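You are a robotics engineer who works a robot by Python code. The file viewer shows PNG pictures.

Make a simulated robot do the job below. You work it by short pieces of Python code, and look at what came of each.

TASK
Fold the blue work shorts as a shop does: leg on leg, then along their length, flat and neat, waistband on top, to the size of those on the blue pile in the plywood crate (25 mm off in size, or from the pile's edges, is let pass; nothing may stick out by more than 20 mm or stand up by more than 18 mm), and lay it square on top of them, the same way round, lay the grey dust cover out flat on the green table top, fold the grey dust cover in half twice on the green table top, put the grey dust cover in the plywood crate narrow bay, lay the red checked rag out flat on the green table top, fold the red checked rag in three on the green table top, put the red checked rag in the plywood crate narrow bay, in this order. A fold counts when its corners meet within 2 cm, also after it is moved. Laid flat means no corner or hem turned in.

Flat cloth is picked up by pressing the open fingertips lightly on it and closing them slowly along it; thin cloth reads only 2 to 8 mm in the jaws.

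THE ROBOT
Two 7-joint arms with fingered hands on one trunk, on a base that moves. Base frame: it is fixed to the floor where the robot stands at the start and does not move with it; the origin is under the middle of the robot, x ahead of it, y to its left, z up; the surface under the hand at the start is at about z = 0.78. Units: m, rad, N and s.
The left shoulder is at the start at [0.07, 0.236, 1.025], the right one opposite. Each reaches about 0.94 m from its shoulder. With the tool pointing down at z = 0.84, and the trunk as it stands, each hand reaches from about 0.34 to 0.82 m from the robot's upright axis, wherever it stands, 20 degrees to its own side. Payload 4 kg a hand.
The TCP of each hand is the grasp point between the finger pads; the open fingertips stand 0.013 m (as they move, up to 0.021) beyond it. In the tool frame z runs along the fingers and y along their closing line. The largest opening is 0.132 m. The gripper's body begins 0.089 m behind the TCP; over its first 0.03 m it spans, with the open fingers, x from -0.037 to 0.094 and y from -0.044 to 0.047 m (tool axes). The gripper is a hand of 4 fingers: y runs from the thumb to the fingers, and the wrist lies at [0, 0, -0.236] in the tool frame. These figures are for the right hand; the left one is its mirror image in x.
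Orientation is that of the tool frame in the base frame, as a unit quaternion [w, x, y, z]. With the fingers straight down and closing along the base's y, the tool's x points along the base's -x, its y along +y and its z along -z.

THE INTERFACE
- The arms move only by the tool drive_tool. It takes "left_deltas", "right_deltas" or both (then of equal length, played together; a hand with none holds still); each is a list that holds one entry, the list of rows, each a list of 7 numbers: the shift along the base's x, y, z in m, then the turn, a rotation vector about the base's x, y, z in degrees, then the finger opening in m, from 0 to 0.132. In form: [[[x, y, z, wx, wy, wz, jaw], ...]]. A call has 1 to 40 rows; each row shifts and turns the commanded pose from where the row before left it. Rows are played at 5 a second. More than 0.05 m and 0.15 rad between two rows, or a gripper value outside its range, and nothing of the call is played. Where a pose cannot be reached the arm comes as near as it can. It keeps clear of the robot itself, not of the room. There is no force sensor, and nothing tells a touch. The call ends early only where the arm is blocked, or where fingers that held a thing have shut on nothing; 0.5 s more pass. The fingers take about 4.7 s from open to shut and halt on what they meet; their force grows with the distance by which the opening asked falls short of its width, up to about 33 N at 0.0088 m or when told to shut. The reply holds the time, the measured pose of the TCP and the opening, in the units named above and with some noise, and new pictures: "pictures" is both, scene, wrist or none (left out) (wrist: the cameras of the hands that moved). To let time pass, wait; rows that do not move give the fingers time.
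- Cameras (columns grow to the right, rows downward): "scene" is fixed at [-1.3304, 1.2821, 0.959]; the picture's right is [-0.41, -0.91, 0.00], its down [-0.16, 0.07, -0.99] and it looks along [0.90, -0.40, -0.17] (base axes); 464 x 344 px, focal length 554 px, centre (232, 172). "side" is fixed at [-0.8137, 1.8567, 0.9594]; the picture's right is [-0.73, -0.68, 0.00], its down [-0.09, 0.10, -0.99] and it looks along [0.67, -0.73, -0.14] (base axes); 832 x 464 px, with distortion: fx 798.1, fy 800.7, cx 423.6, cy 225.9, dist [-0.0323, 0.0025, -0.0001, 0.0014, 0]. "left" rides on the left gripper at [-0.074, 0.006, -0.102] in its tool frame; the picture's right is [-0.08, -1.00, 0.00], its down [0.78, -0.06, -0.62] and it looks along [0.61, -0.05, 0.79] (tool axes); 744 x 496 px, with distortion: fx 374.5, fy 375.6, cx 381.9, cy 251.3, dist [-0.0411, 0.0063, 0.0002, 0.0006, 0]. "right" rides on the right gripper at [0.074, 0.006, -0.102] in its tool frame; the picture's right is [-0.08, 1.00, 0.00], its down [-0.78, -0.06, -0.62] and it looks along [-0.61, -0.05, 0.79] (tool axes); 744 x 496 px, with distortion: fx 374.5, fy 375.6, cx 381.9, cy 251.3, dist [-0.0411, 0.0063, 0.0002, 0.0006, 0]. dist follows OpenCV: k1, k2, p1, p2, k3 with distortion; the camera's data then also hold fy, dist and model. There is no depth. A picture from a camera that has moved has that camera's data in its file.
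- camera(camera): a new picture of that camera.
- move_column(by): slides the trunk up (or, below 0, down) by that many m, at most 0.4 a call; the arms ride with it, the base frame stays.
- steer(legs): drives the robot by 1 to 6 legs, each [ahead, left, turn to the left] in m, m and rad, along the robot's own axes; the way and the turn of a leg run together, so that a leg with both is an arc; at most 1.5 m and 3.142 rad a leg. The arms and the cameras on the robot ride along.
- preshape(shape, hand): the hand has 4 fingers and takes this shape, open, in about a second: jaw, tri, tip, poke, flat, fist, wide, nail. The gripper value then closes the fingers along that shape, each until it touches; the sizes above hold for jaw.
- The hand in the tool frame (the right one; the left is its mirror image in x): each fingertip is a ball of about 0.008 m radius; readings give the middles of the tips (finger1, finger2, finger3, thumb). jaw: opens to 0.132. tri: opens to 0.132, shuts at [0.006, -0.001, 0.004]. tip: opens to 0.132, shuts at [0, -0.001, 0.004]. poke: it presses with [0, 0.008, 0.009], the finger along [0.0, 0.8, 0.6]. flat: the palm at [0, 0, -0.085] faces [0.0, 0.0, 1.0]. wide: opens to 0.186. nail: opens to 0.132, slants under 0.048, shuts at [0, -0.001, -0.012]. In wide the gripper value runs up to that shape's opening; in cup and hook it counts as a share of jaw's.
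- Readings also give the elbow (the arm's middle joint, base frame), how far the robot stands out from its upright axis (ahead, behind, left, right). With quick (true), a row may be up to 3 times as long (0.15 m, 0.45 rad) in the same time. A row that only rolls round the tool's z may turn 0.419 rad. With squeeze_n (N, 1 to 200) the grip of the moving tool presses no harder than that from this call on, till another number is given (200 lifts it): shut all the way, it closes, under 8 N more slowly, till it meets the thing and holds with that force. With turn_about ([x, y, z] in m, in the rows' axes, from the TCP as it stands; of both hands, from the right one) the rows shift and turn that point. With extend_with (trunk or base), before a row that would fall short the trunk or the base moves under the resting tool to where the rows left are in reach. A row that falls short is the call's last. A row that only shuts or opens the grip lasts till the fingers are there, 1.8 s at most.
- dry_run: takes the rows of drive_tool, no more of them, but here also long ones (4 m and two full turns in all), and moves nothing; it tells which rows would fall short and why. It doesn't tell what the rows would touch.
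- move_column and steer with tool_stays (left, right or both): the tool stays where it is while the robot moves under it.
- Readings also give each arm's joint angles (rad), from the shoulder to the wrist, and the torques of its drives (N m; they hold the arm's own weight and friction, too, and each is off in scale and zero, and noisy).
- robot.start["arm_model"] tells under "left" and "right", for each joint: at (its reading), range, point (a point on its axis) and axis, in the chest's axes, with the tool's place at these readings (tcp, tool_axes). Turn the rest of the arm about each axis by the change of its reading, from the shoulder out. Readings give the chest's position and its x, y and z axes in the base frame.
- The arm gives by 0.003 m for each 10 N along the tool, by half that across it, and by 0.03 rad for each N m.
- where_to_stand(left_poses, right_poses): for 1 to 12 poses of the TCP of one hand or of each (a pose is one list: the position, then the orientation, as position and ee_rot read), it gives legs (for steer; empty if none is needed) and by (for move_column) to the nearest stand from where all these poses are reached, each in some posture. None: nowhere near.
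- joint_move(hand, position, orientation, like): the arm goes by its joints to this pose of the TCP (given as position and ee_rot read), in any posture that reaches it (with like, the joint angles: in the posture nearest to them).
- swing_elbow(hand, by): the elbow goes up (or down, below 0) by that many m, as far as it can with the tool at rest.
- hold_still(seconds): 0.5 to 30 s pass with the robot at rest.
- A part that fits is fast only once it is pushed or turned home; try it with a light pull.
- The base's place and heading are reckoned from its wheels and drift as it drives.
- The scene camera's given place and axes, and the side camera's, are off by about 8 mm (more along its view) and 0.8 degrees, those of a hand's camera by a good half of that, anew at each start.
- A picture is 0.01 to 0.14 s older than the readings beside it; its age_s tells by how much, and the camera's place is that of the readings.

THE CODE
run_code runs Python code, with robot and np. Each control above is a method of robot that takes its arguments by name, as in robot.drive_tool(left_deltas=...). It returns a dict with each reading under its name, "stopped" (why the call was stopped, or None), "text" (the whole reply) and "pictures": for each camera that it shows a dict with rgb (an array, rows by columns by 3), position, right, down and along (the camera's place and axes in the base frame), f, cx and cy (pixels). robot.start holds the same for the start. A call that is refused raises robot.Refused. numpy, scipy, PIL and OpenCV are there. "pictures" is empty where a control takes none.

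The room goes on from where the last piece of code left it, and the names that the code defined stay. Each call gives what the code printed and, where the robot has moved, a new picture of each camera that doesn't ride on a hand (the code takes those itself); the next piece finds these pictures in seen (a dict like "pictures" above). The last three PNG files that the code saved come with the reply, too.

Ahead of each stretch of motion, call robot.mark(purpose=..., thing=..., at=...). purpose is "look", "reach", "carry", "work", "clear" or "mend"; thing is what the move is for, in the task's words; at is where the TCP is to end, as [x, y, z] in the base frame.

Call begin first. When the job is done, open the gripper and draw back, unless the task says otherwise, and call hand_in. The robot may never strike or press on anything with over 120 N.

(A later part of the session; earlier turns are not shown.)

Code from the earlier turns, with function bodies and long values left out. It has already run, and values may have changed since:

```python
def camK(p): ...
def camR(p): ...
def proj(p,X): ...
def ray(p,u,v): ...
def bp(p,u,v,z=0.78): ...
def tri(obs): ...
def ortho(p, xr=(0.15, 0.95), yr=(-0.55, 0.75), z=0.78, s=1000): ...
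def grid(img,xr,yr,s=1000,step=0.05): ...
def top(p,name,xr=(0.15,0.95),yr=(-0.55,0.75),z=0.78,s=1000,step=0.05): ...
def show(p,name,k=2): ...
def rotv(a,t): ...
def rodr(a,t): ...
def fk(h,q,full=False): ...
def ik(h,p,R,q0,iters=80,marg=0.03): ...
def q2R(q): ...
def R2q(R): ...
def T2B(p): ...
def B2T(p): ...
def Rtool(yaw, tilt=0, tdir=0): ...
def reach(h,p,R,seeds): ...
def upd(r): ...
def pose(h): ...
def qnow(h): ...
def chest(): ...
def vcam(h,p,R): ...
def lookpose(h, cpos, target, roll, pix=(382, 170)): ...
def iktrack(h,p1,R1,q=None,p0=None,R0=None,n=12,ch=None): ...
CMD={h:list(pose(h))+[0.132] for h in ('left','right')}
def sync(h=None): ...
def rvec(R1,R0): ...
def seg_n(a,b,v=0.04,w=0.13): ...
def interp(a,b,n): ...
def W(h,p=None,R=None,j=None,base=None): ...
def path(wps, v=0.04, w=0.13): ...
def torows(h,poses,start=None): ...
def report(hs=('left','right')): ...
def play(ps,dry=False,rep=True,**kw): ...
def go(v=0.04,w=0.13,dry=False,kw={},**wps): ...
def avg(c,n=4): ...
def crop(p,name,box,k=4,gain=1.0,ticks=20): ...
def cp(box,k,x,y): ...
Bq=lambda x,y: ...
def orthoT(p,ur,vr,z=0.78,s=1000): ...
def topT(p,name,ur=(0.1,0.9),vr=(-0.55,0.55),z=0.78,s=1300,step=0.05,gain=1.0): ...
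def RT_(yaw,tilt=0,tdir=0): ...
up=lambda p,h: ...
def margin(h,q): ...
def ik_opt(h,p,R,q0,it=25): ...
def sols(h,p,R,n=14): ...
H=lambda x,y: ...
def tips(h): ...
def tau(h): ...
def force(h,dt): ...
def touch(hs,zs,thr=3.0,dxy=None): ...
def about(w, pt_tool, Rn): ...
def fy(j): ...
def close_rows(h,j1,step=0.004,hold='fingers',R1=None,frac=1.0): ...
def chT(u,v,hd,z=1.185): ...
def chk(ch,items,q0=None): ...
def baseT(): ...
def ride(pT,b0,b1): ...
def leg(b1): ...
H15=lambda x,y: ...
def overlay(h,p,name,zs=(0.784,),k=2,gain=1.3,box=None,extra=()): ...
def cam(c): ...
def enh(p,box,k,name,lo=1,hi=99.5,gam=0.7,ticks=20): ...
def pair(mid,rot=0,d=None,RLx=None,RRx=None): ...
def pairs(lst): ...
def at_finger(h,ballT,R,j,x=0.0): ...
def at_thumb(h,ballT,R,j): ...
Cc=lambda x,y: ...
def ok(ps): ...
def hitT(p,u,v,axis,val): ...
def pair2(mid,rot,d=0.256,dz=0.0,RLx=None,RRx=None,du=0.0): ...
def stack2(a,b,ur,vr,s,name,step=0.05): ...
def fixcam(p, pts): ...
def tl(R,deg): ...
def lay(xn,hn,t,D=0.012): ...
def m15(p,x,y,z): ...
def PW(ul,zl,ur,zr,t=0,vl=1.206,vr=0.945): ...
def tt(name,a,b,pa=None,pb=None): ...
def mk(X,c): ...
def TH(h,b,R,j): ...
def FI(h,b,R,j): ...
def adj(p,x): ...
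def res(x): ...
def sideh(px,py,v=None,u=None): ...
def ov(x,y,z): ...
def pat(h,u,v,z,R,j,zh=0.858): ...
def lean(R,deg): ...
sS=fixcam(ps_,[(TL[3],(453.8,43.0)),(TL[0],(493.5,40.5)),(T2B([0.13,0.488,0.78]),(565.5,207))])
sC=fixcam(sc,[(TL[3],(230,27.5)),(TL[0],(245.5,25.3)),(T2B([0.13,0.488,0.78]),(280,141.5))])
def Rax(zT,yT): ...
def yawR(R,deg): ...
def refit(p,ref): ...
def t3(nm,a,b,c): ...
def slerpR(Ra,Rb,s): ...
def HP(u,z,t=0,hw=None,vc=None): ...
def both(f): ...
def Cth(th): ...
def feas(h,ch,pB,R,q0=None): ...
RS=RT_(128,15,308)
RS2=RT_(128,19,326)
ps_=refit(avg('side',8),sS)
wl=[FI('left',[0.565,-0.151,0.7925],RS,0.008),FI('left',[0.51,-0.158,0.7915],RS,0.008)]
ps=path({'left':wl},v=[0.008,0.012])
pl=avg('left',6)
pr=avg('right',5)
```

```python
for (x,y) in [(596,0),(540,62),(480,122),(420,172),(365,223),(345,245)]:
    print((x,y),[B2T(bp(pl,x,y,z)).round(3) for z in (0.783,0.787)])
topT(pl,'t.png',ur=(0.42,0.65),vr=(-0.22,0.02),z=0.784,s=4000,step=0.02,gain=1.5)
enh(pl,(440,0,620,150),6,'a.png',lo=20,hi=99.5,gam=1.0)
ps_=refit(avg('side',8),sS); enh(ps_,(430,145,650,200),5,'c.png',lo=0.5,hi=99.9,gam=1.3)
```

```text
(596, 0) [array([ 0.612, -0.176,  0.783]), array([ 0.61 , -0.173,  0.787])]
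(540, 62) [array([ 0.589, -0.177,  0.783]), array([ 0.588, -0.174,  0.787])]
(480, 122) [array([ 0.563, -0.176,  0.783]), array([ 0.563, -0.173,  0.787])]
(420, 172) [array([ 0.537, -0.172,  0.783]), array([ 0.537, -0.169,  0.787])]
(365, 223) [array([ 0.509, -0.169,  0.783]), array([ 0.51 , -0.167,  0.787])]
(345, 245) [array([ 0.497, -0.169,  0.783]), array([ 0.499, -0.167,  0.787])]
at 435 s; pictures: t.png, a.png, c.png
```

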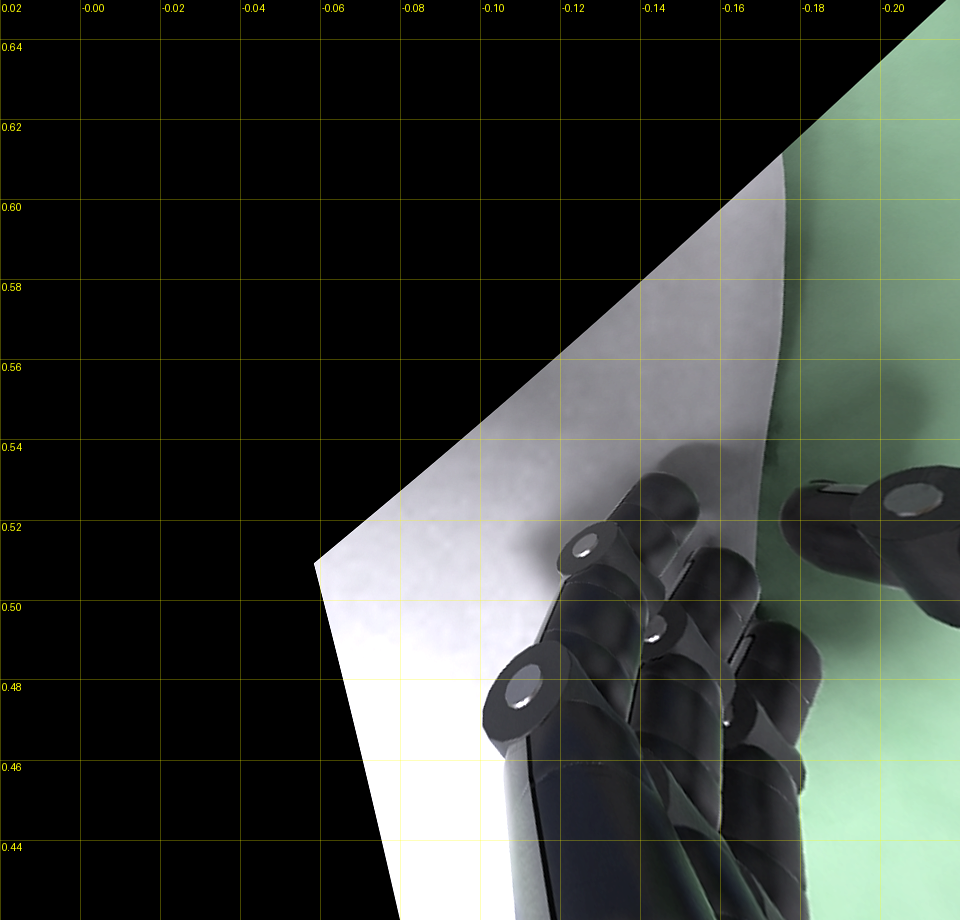

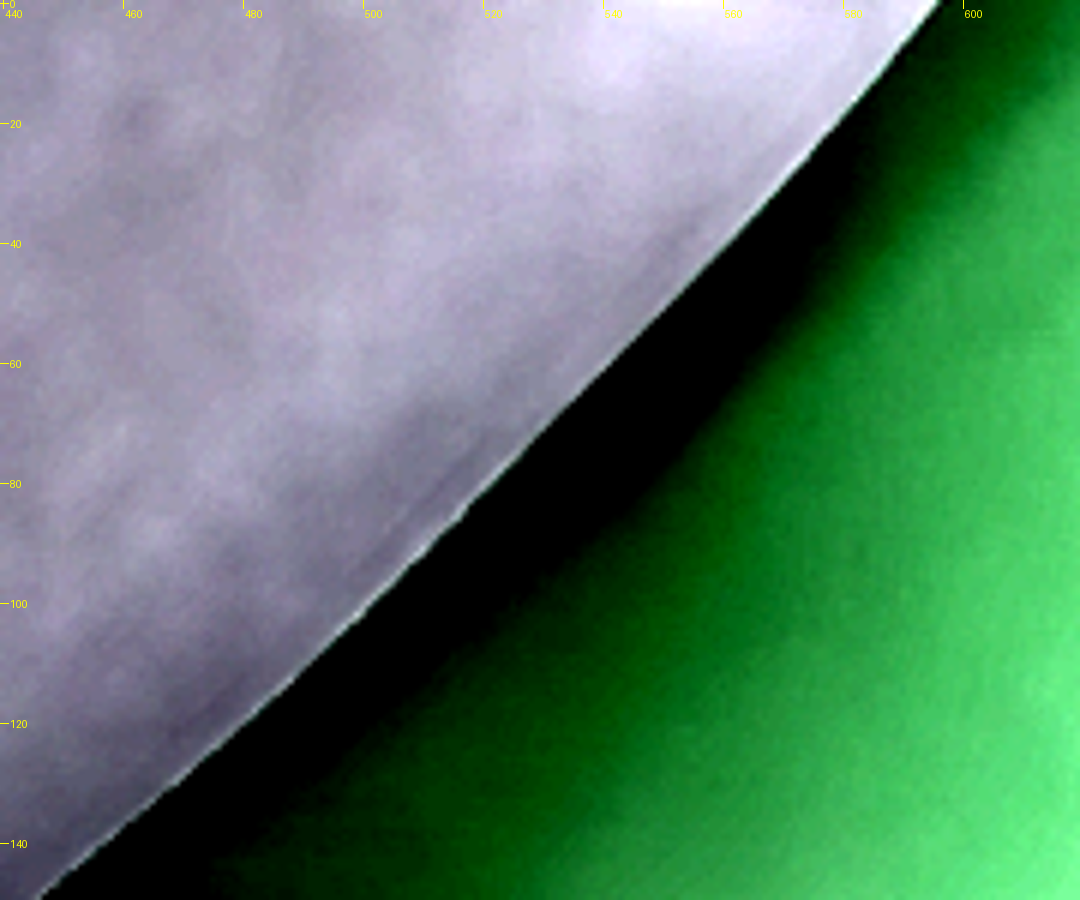

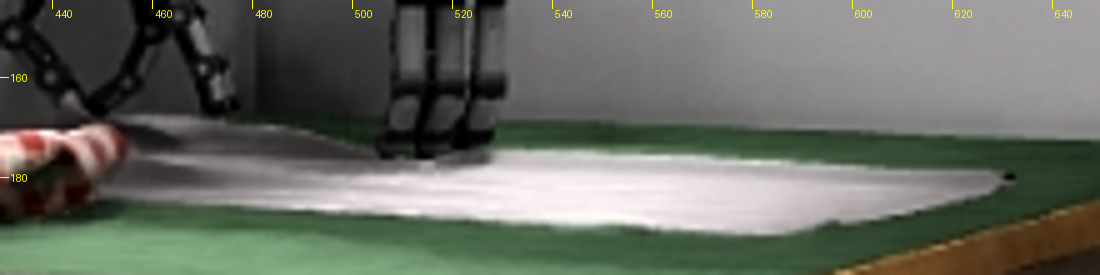

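```python
RLq=RT_(182,2.5,182)
robot.mark(purpose='mend',thing='grey dust cover',at=list(T2B([0.725,0.125,0.845])))
play(path({'left':[FI('left',[0.508,-0.157,0.812],RS,0.012),FI('left',[0.52,-0.09,0.885],RT_(140,10,320),0.03)]},v=[0.012,0.04]),rep=False)
upd(robot.preshape(shape='tip',hand='left')); CMD['left'][2]=0.132
ps=path({'left':[(T2B([0.62,0.06,0.89]),RT_(170,3,200),0.085),(T2B([0.728,0.125,0.845]),RLq,0.045)]},v=0.025)
if ok(ps): play(ps)
pl=avg('left',6); pr=avg('right',5)
show(pl,'l.png',1); show(pr,'r.png',1)
topT(pl,'t.png',ur=(0.6,0.82),vr=(-0.02,0.2),z=0.783,s=4000,step=0.02,gain=1.3)
```

```text
every row is in reach
left fingertips at the last pose, as now bent (base frame): [[0.588, 0.266, 0.86], [0.618, 0.25, 0.844], [0.598, 0.221, 0.86], [0.757, 0.283, 0.837]]
left pos [0.6891 0.2663 0.8462] T [0.7279 0.1261 0.8462] err [-0.3  1.1  1.2] roterr [ 0.2 -0.2  0.2] jaw 0.0437 q [ 1.67  0.07 -2.12  0.99 -1.18  0.4  -0.56] elbowT [0.51 0.28 1.25]
t 441.1 base [0.0742, 0.0684, 0.199] chest [0.0829, 0.0678, 1.2345]
at 441 s; pictures: scene, side, l.png, r.png, t.png
```

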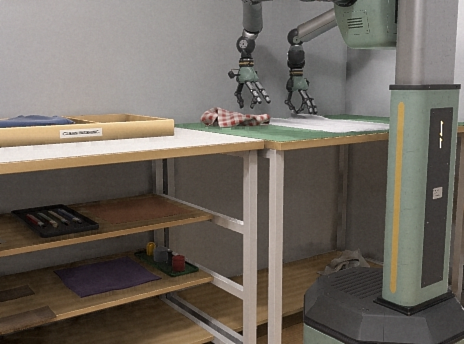

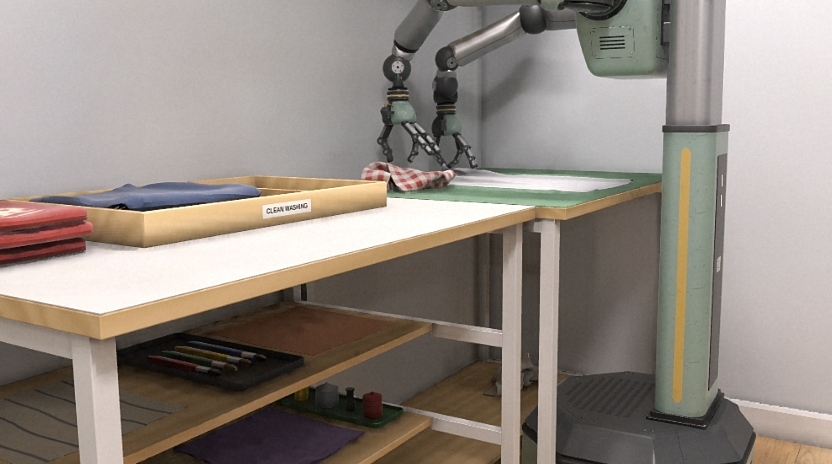

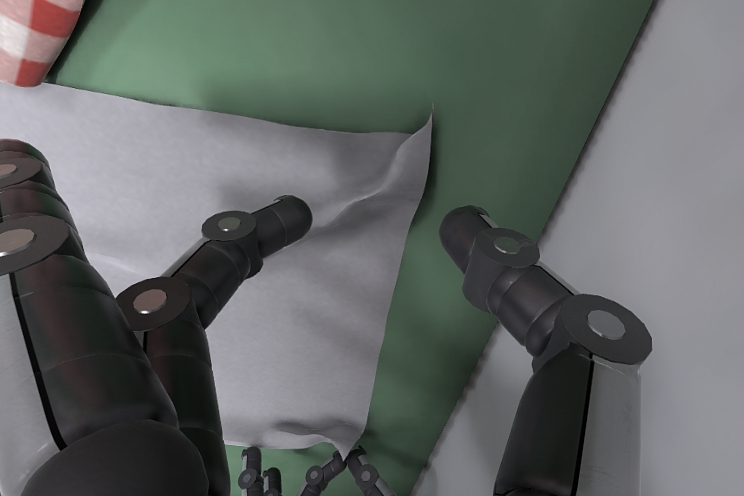

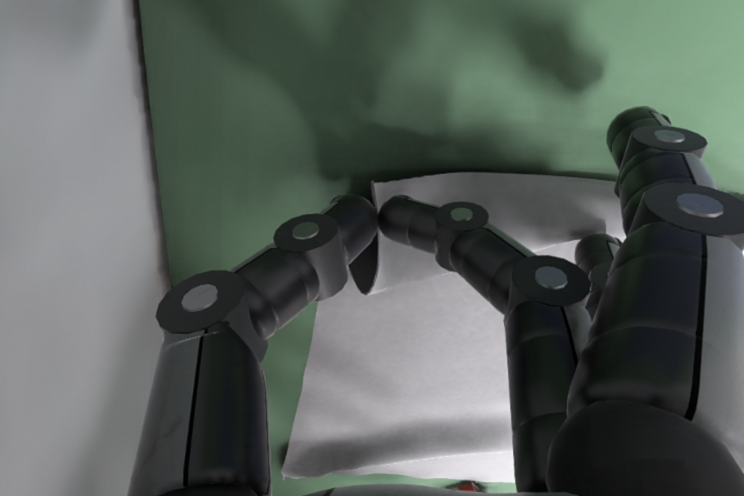

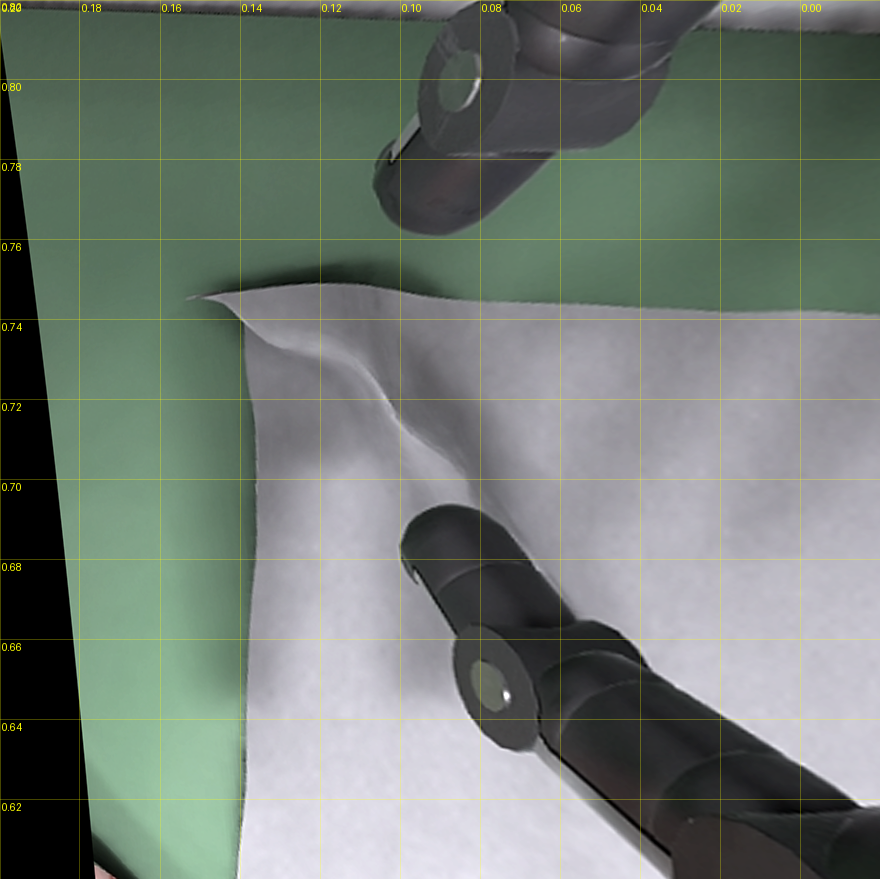

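```python
pP=[0.739,0.134,0.7945]
robot.mark(purpose='mend',thing='grey dust cover',at=list(T2B(pP)))
go(left=[(T2B([0.738,0.133,0.815]),RLq,0.03),(T2B(pP),RLq,0.026)],v=[0.015,0.008])
print([B2T(t).round(4) for t in tips('left')])
pl=avg('left',6)
crop(pl,'l.png',(260,110,500,300),4,1.5)
```

```text
left pos [0.6975 0.2773 0.7959] T [0.7383 0.1353 0.7959] err [-0.9  1.1  1.4] roterr [0.  0.  0.1] jaw 0.0265 q [ 1.57  0.01 -2.19  0.83 -1.11  0.43 -0.63] elbowT [0.51 0.26 1.22]
t 442.9 base [0.0742, 0.0684, 0.199] chest [0.0829, 0.0678, 1.2345]
[array([0.6363, 0.1537, 0.8118]), array([0.7179, 0.1346, 0.7922]), array([0.6396, 0.1091, 0.8105]), array([0.7607, 0.1366, 0.7922])]
at 443 s; pictures: scene, side, l.png
```

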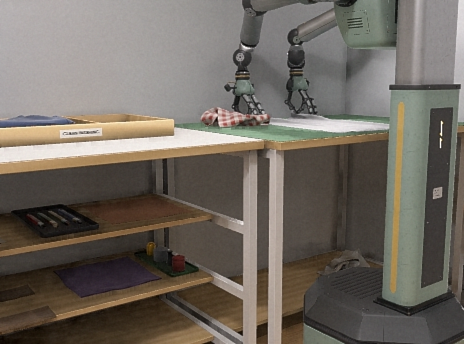

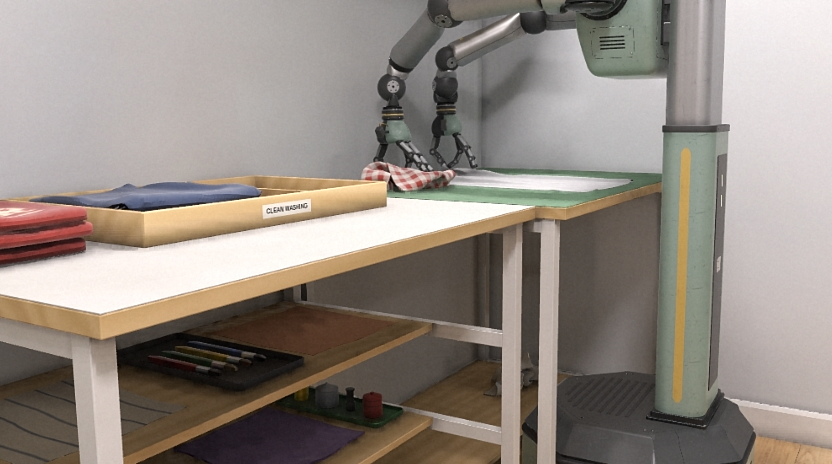

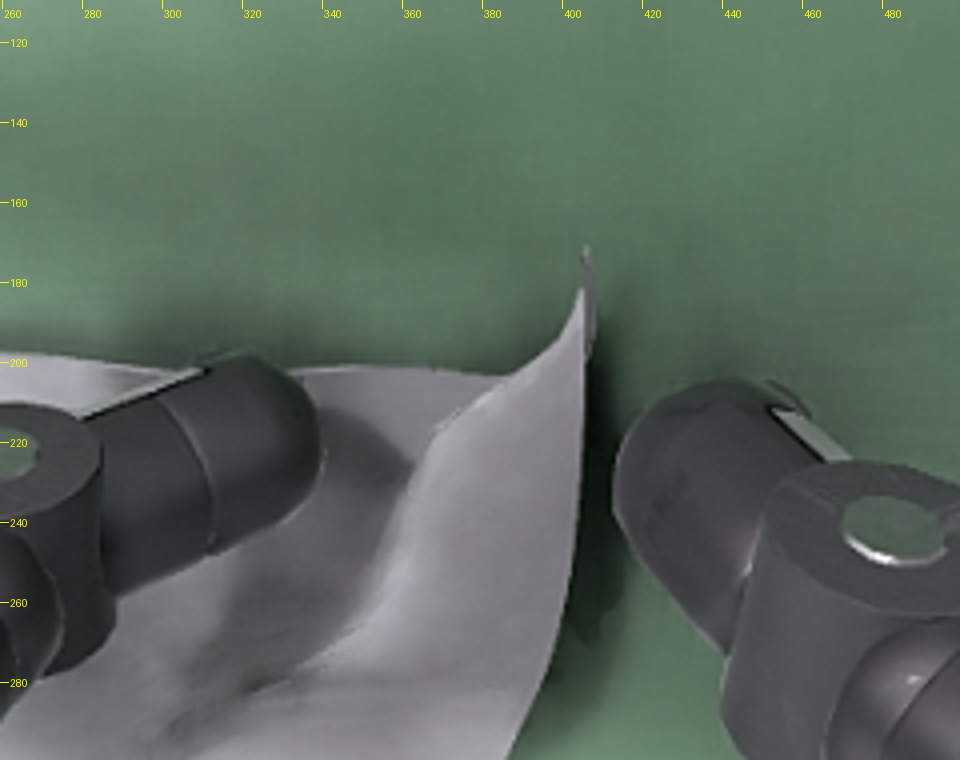

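```python
rows=close_rows('left',0.0,step=0.004,hold='none')
play({'left':rows+[rows[-1]]})
pl=avg('left',6)
crop(pl,'l.png',(260,110,500,300),4,1.5)
```

```text
left pos [0.6976 0.2774 0.7959] T [0.7384 0.1353 0.7959] err [-0.8  1.2  1.4] roterr [0.  0.  0.1] jaw 0.0058 q [ 1.57  0.02 -2.19  0.83 -1.11  0.43 -0.62] elbowT [0.51 0.26 1.22]
t 446.4 base [0.0742, 0.0684, 0.199] chest [0.0829, 0.0678, 1.2344]
at 446 s; pictures: scene, side, l.png
```

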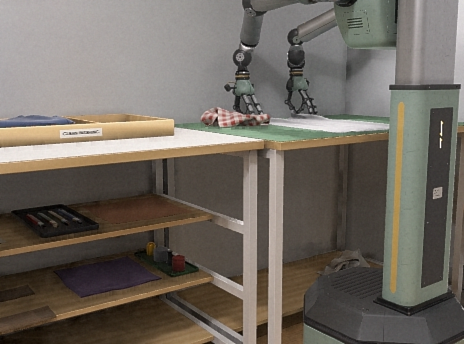

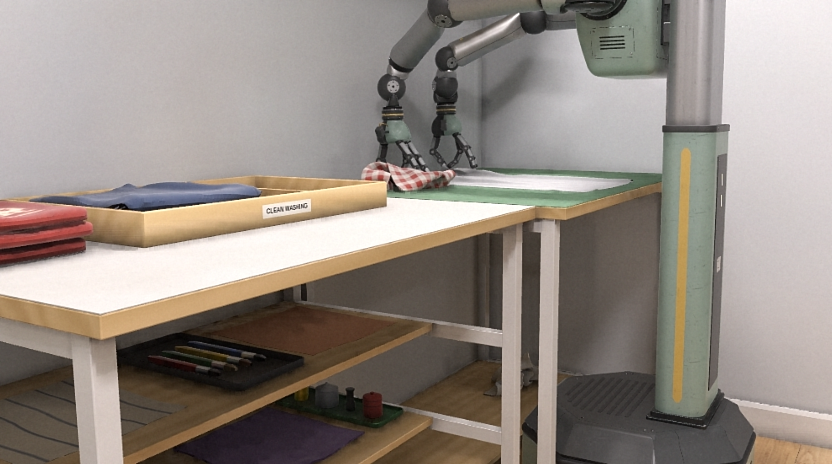

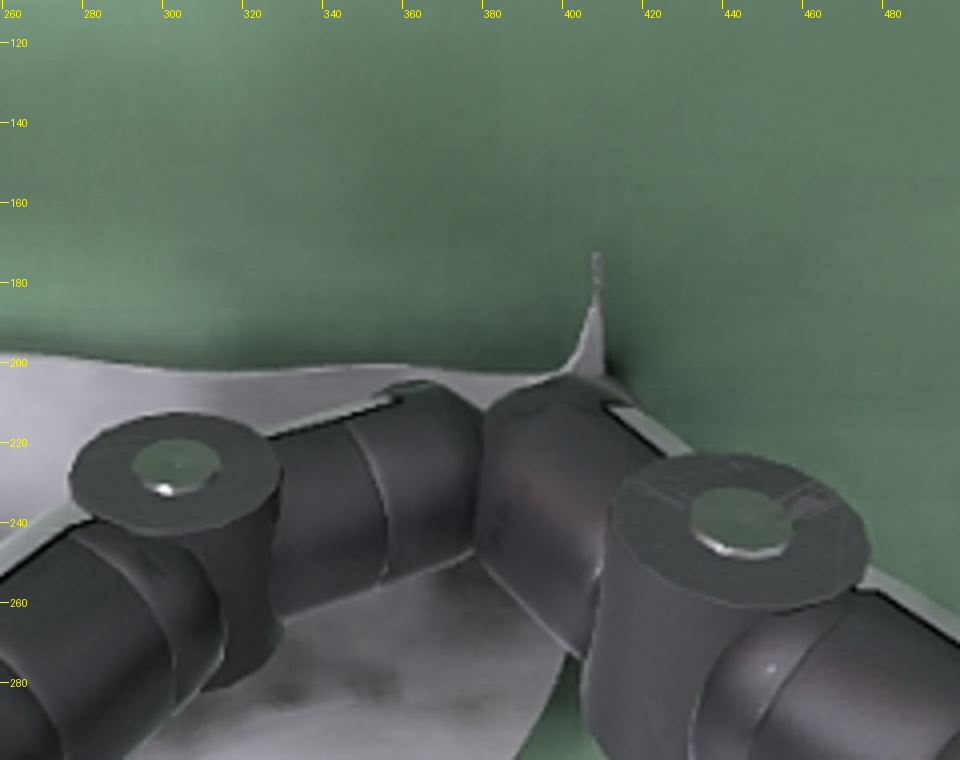

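```python
print([B2T(t).round(4) for t in tips('left')])
go(left=[(T2B([0.739,0.133,0.799]),RLq,0.012),(T2B([0.739,0.132,0.799]),RLq,0.026),(T2B([0.739,0.132,0.7945]),RLq,0.028)],v=0.005)
touch(['left'],[0.792,0.7905,0.789],thr=3.0)
pl=avg('left',6)
crop(pl,'l.png',(260,110,500,300),4,1.5)
```

```text
[array([0.652 , 0.1551, 0.8002]), array([0.7337, 0.1347, 0.7945]), array([0.6511, 0.1092, 0.802 ]), array([0.7474, 0.1358, 0.7933])]
left pos [0.6982 0.2756 0.7958] T [0.7387 0.1334 0.7958] err [-0.6  1.4  1.3] roterr [0.  0.  0.1] jaw 0.0283 q [ 1.57  0.01 -2.19  0.82 -1.11  0.43 -0.63] elbowT [0.51 0.26 1.21]
t 447.6 base [0.0742, 0.0684, 0.199] chest [0.0829, 0.0678, 1.2345]
left cmd 0.792 z 0.7935 F [-0.2  0.4  0.2] tipz [-0.0115  0.005  -0.0117  0.0033] jaw 0.0288
left cmd 0.7905 z 0.793 F [-0.   0.6  2.1] tipz [-0.0115  0.005  -0.0117  0.0033] jaw 0.0288
left cmd 0.789 z 0.793 F [1.  0.5 5. ] tipz [-0.0115  0.005  -0.0117  0.0028] jaw 0.029
at 449 s; pictures: scene, side, l.png
```

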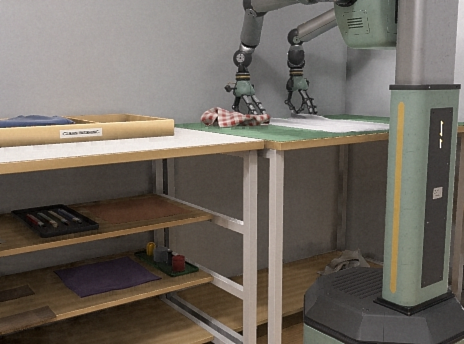

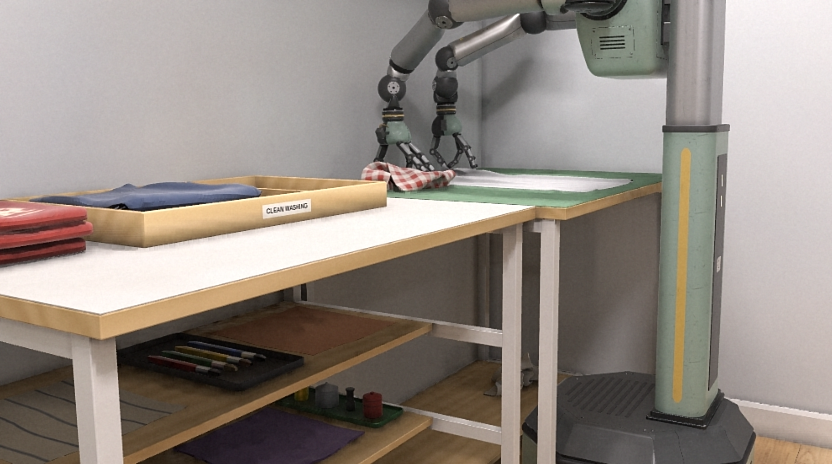

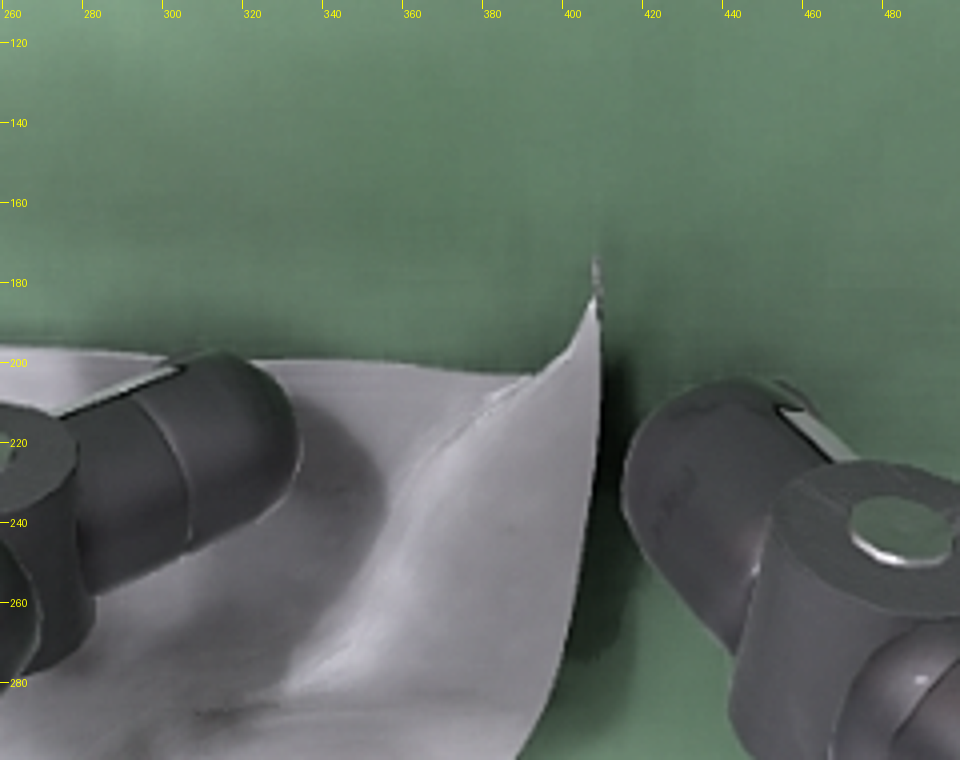

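```python
rows=close_rows('left',0.0,step=0.004,hold='none')
rows=[(p+np.array([0,0,-0.0005*(i+1)/len(rows)]),R,j) for i,(p,R,j) in enumerate(rows)]
play({'left':rows})
print([B2T(t).round(4) for t in tips('left')])
pl=avg('left',6)
crop(pl,'l.png',(260,110,500,300),4,1.5)
```

```text
left pos [0.6985 0.2756 0.7917] T [0.739  0.1334 0.7917] err [-0.3  1.4  3.2] roterr [-0.  -0.2  0.1] jaw 0.0079 q [ 1.56  0.01 -2.19  0.82 -1.11  0.43 -0.63] elbowT [0.51 0.26 1.21]
t 452.5 base [0.0742, 0.0684, 0.199] chest [0.0826, 0.0677, 1.2345]
[array([0.6539, 0.1536, 0.7942]), array([0.7337, 0.1326, 0.7886]), array([0.6507, 0.1082, 0.7963]), array([0.7496, 0.1338, 0.789 ])]
at 453 s; pictures: scene, side, l.png
```

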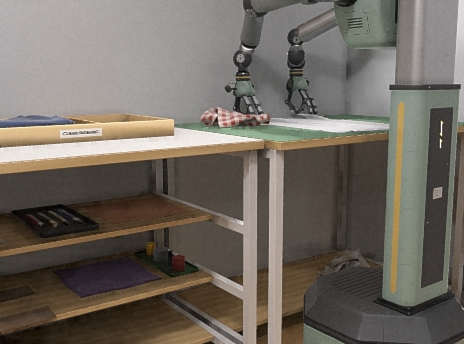

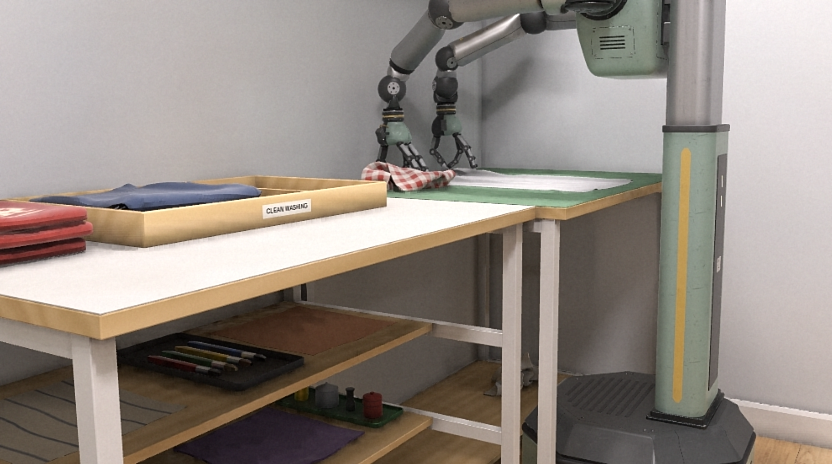

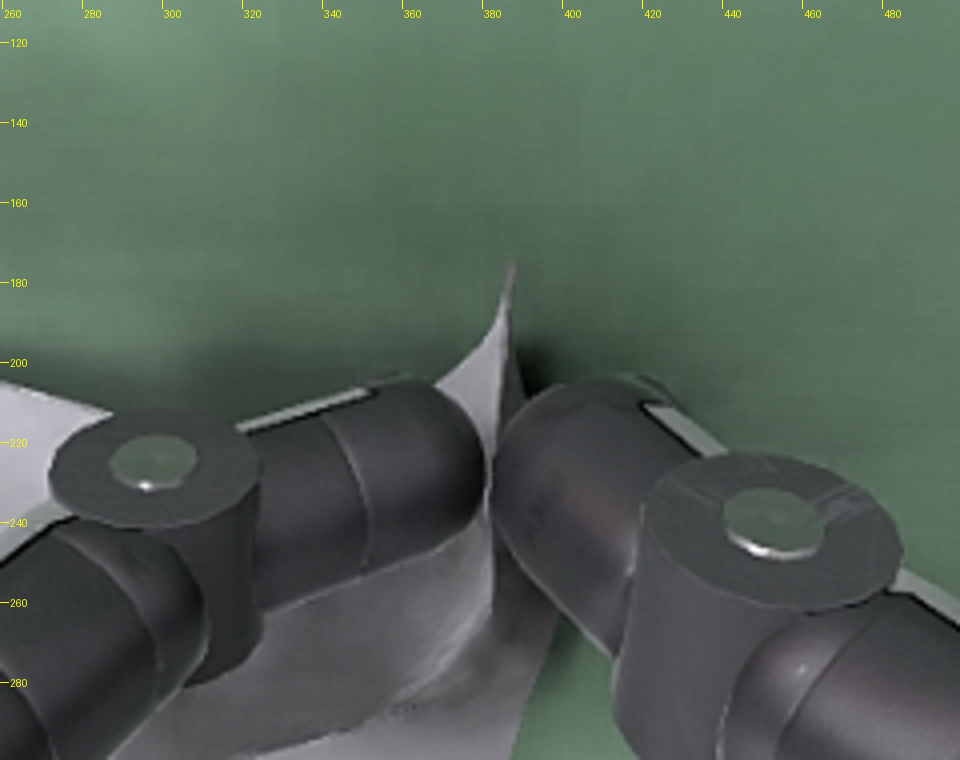

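```python
VC2=-0.06; HW2=0.153
def HQ(u,z,t,hw=None,vc=None,yl=180,yr=184):
    hw=HW2 if hw is None else hw; vc=VC2 if vc is None else vc
    f=lambda y:(RT_(y,t,0) if t>=0 else RT_(y,-t,180))
    return ((T2B([u,vc+hw,z]),f(yl),0.0),(T2B([u,vc-hw,z]),f(yr),0.0))
for (bu,cz,u,z,t) in [(0.094,1.235,0.75,1.1,35),(0.094,1.235,0.76,1.38,60),(0.094,1.235,0.76,1.38,75),(0.094,1.235,0.6,1.2,50),(-0.2,1.235,0.6,1.2,60),(-0.2,1.235,0.52,1.12,50),(-0.2,1.235,0.35,0.95,25),(-0.2,1.235,0.19,0.8,-2.5),(-0.24,1.235,0.19,0.8,-2.5)]:
    a,b=HQ(u,z,t); ch=chT(bu,0.05,0,cz)
    o=[]
    for h,w in (('left',a),('right',b)):
        q,e,m=feas(h,ch,w[0],w[1]); c,Rc=ch
        o.append(f"{h[0]} e{e:.3f} m{m:.2f} elb{np.round(B2T(Rc@fk(h,q,True)[2][3]+c),2)}")
    print(bu,cz,u,z,t,o)
```

```text
0.094 1.235 0.75 1.1 35 ['l e0.000 m0.37 elb[0.45 0.34 1.43]', 'r e0.000 m0.33 elb[ 0.38 -0.42  1.37]']
0.094 1.235 0.76 1.38 60 ['l e0.000 m0.29 elb[0.35 0.34 1.52]', 'r e0.000 m0.26 elb[ 0.32 -0.42  1.45]']
0.094 1.235 0.76 1.38 75 ['l e0.000 m0.28 elb[0.36 0.36 1.51]', 'r e0.000 m0.35 elb[ 0.32 -0.45  1.4 ]']
0.094 1.235 0.6 1.2 50 ['l e0.000 m0.23 elb[0.33 0.34 1.53]', 'r e0.000 m0.04 elb[ 0.27 -0.48  1.39]']
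-0.2 1.235 0.6 1.2 60 ['l e0.000 m0.44 elb[0.18 0.34 1.38]', 'r e0.000 m0.57 elb[ 0.12 -0.41  1.33]']
-0.2 1.235 0.52 1.12 50 ['l e0.000 m0.38 elb[0.17 0.34 1.4 ]', 'r e0.000 m0.47 elb[ 0.1  -0.43  1.33]']
-0.2 1.235 0.35 0.95 25 ['l e0.000 m0.38 elb[0.19 0.34 1.37]', 'r e0.000 m0.34 elb[ 0.08 -0.45  1.31]']
-0.2 1.235 0.19 0.8 -2.5 ['l e0.000 m0.40 elb[0.21 0.34 1.25]', 'r e0.000 m0.32 elb[ 0.1  -0.45  1.24]']
-0.24 1.235 0.19 0.8 -2.5 ['l e0.000 m0.40 elb[0.17 0.34 1.25]', 'r e0.000 m0.33 elb[ 0.08 -0.43  1.24]']
at 453 s; pictures: none, as the robot has not moved
```

```python
w1=((T2B([0.738,0.130,0.83]),RLq,0.0),(T2B([0.733,-0.160,0.84]),RT_(195,2,195),0.0))
w2=HQ(0.735,0.93,8,hw=0.150,vc=-0.025,yr=190)
w3=HQ(0.74,1.10,33,hw=0.152,vc=-0.035,yr=186)
robot.mark(purpose='mend',thing='grey dust cover',at=list(T2B([0.76,-0.04,1.38])))
ps=path({'left':[w1[0],w2[0],w3[0]],'right':[w1[1],w2[1],w3[1]]},v=[0.015,0.03,0.035])
if ok(ps): play(ps)
pl=avg('left',4); pr=avg('right',4)
show(pl,'l.png',1); show(pr,'r.png',1)
```

```text
every row is in reach
left fingertips at the last pose, as now bent (base frame): [[0.629, 0.269, 1.055], [0.698, 0.26, 1.096], [0.632, 0.223, 1.054], [0.713, 0.263, 1.106]]
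right fingertips at the last pose, as now bent (base frame): [[0.707, -0.08, 1.056], [0.757, -0.039, 1.095], [0.694, -0.036, 1.053], [0.771, -0.035, 1.105]]
left pos [0.7006 0.2607 1.1021] T [0.7381 0.1184 1.1021] err [-2.1  1.   2.1] roterr [-0.1 -0.  -0. ] jaw 0.0076 q [ 2.13  0.35 -1.9   1.72 -1.24 -0.07 -0.2 ] elbowT [0.45 0.38 1.4 ]
right pos [ 0.7607 -0.0385  1.1009] T [ 0.7384 -0.1868  1.1009] err [-1.6 -0.1  0.9] roterr [ 0.1 -0.1  0. ] jaw 0.0076 q [ 2.19  0.76 -2.    1.85 -1.17 -0.08 -0.61] elbowT [ 0.39 -0.4   1.38]
t 455.4 base [0.0741, 0.0684, 0.199] chest [0.0809, 0.067, 1.2351]
at 456 s; pictures: scene, side, l.png, r.png
```

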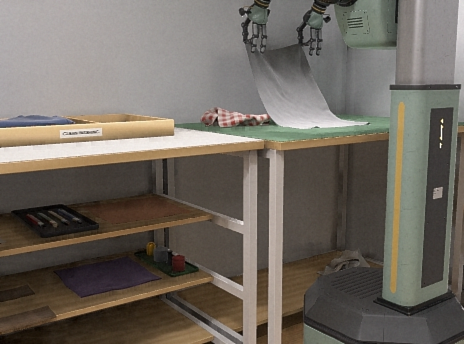

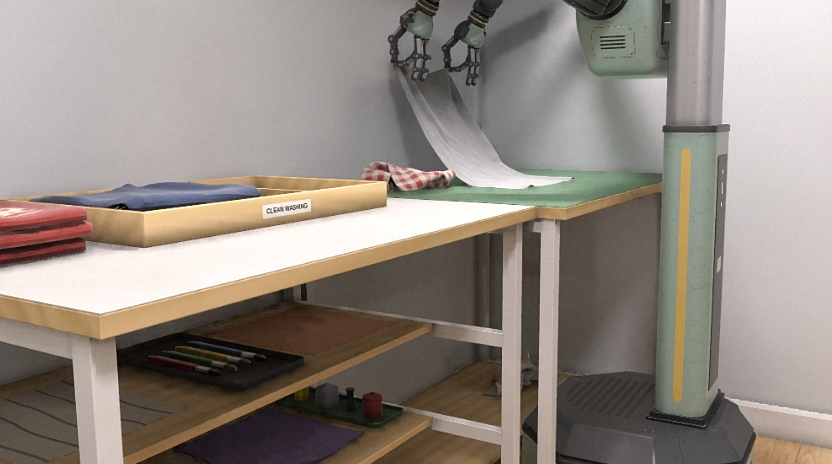

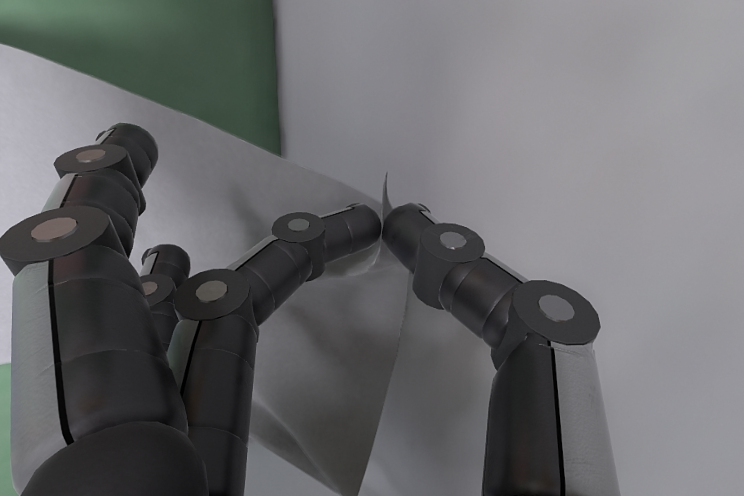

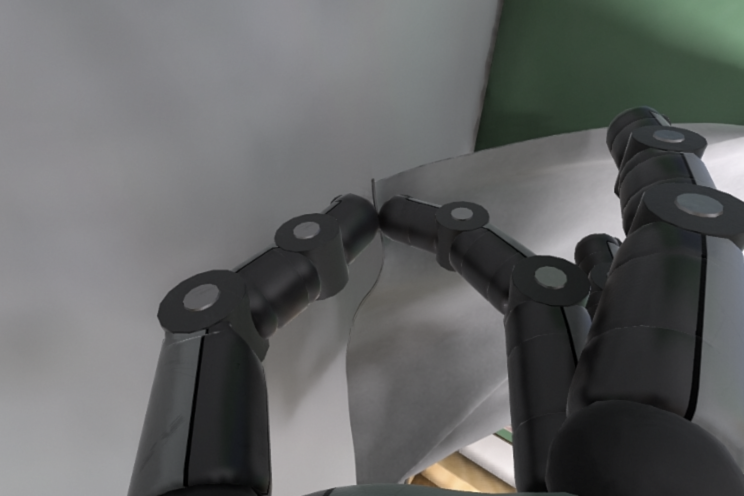

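```python
ps_=refit(avg('side',8),sS); pc_=refit(avg('scene',8),sC)
crop(ps_,'a.png',(380,45,600,205),5,1.2,ticks=20)
crop(pc_,'b.png',(235,25,385,140),7,1.2,ticks=20)
```

```text
at 456 s; pictures: a.png, b.png
```

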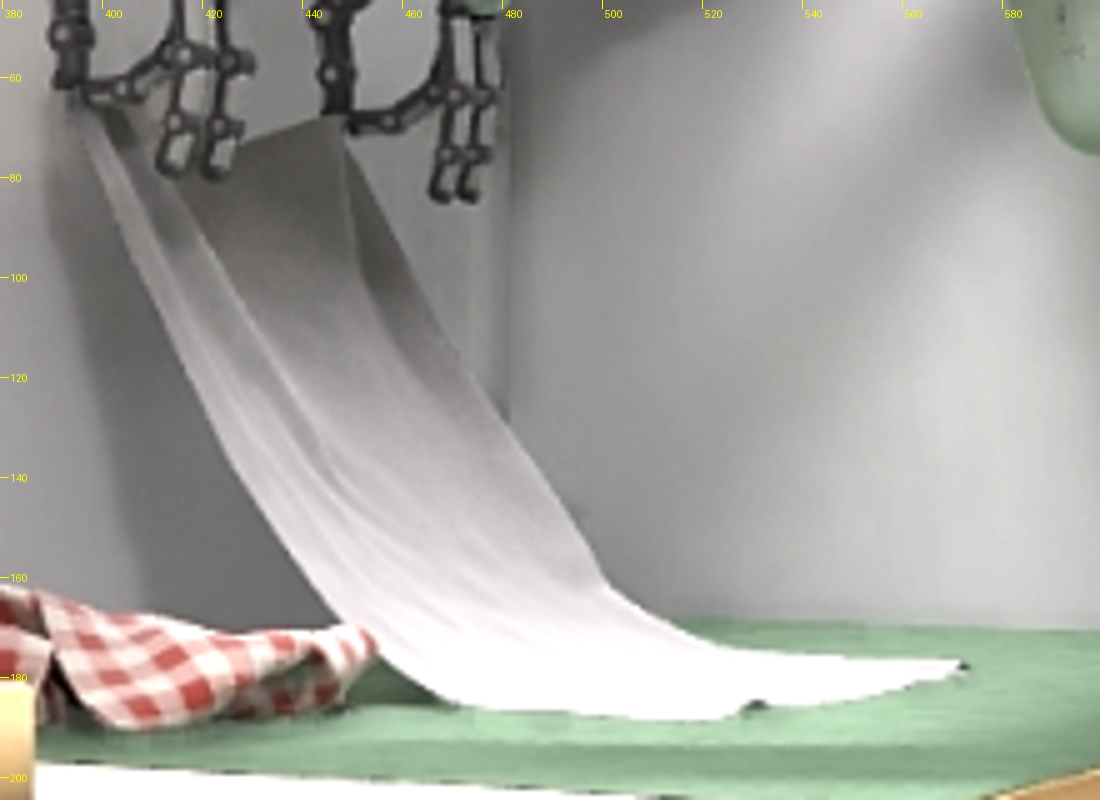

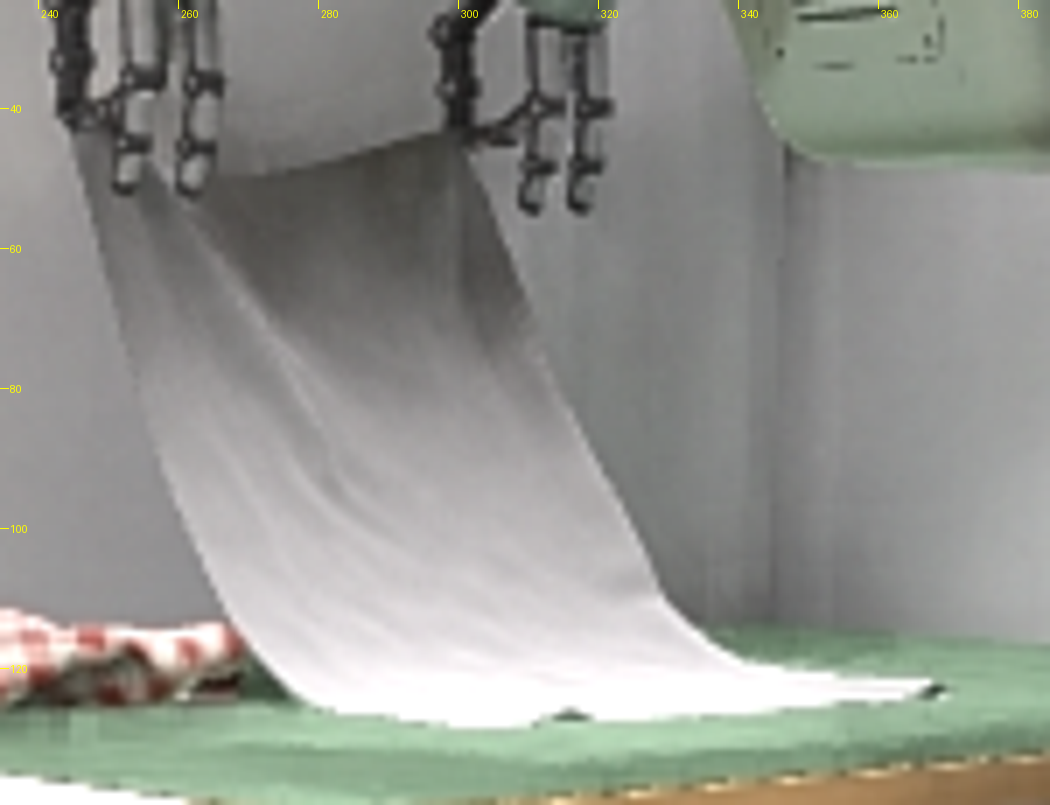

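```python
HW2=0.1565; VC2=-0.05
w4=HQ(0.755,1.25,50,vc=-0.043)
w5=HQ(0.765,1.385,62)
ps=path({'left':[w4[0],w5[0]],'right':[w4[1],w5[1]]},v=[0.035,0.025])
if ok(ps): play(ps)
pl=avg('left',4); pr=avg('right',4)
ps_=refit(avg('side',8),sS); pc_=refit(avg('scene',8),sC)
crop(ps_,'a.png',(350,0,550,205),5,1.3,ticks=20)
crop(pc_,'b.png',(215,0,345,140),7,1.3,ticks=20)
show(pr,'r.png',1)
```

```text
every row is in reach
left fingertips at the last pose, as now bent (base frame): [[0.692, 0.272, 1.316], [0.728, 0.256, 1.38], [0.7, 0.226, 1.316], [0.736, 0.257, 1.396]]
right fingertips at the last pose, as now bent (base frame): [[0.763, -0.086, 1.316], [0.788, -0.053, 1.379], [0.752, -0.042, 1.313], [0.796, -0.05, 1.394]]
left pos [0.7272 0.2556 1.3817] T [0.7632 0.1082 1.3817] err [-2.1  1.3 -3.3] roterr [-0.   0.4 -0. ] jaw 0.0076 q [ 2.52  0.3  -1.86  1.61 -1.25 -0.13 -0.27] elbowT [0.36 0.36 1.51]
right pos [ 0.7888 -0.0512  1.3848] T [ 0.7635 -0.2048  1.3848] err [-1.8  1.4 -0.2] roterr [-0.1  0.1  0.2] jaw 0.0059 q [ 2.52  0.8  -1.85  1.75 -1.21 -0.16 -0.71] elbowT [ 0.32 -0.41  1.44]
t 458.7 base [0.074, 0.0684, 0.199] chest [0.0805, 0.0679, 1.2334]
at 461 s; pictures: scene, side, a.png, b.png, r.png
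```

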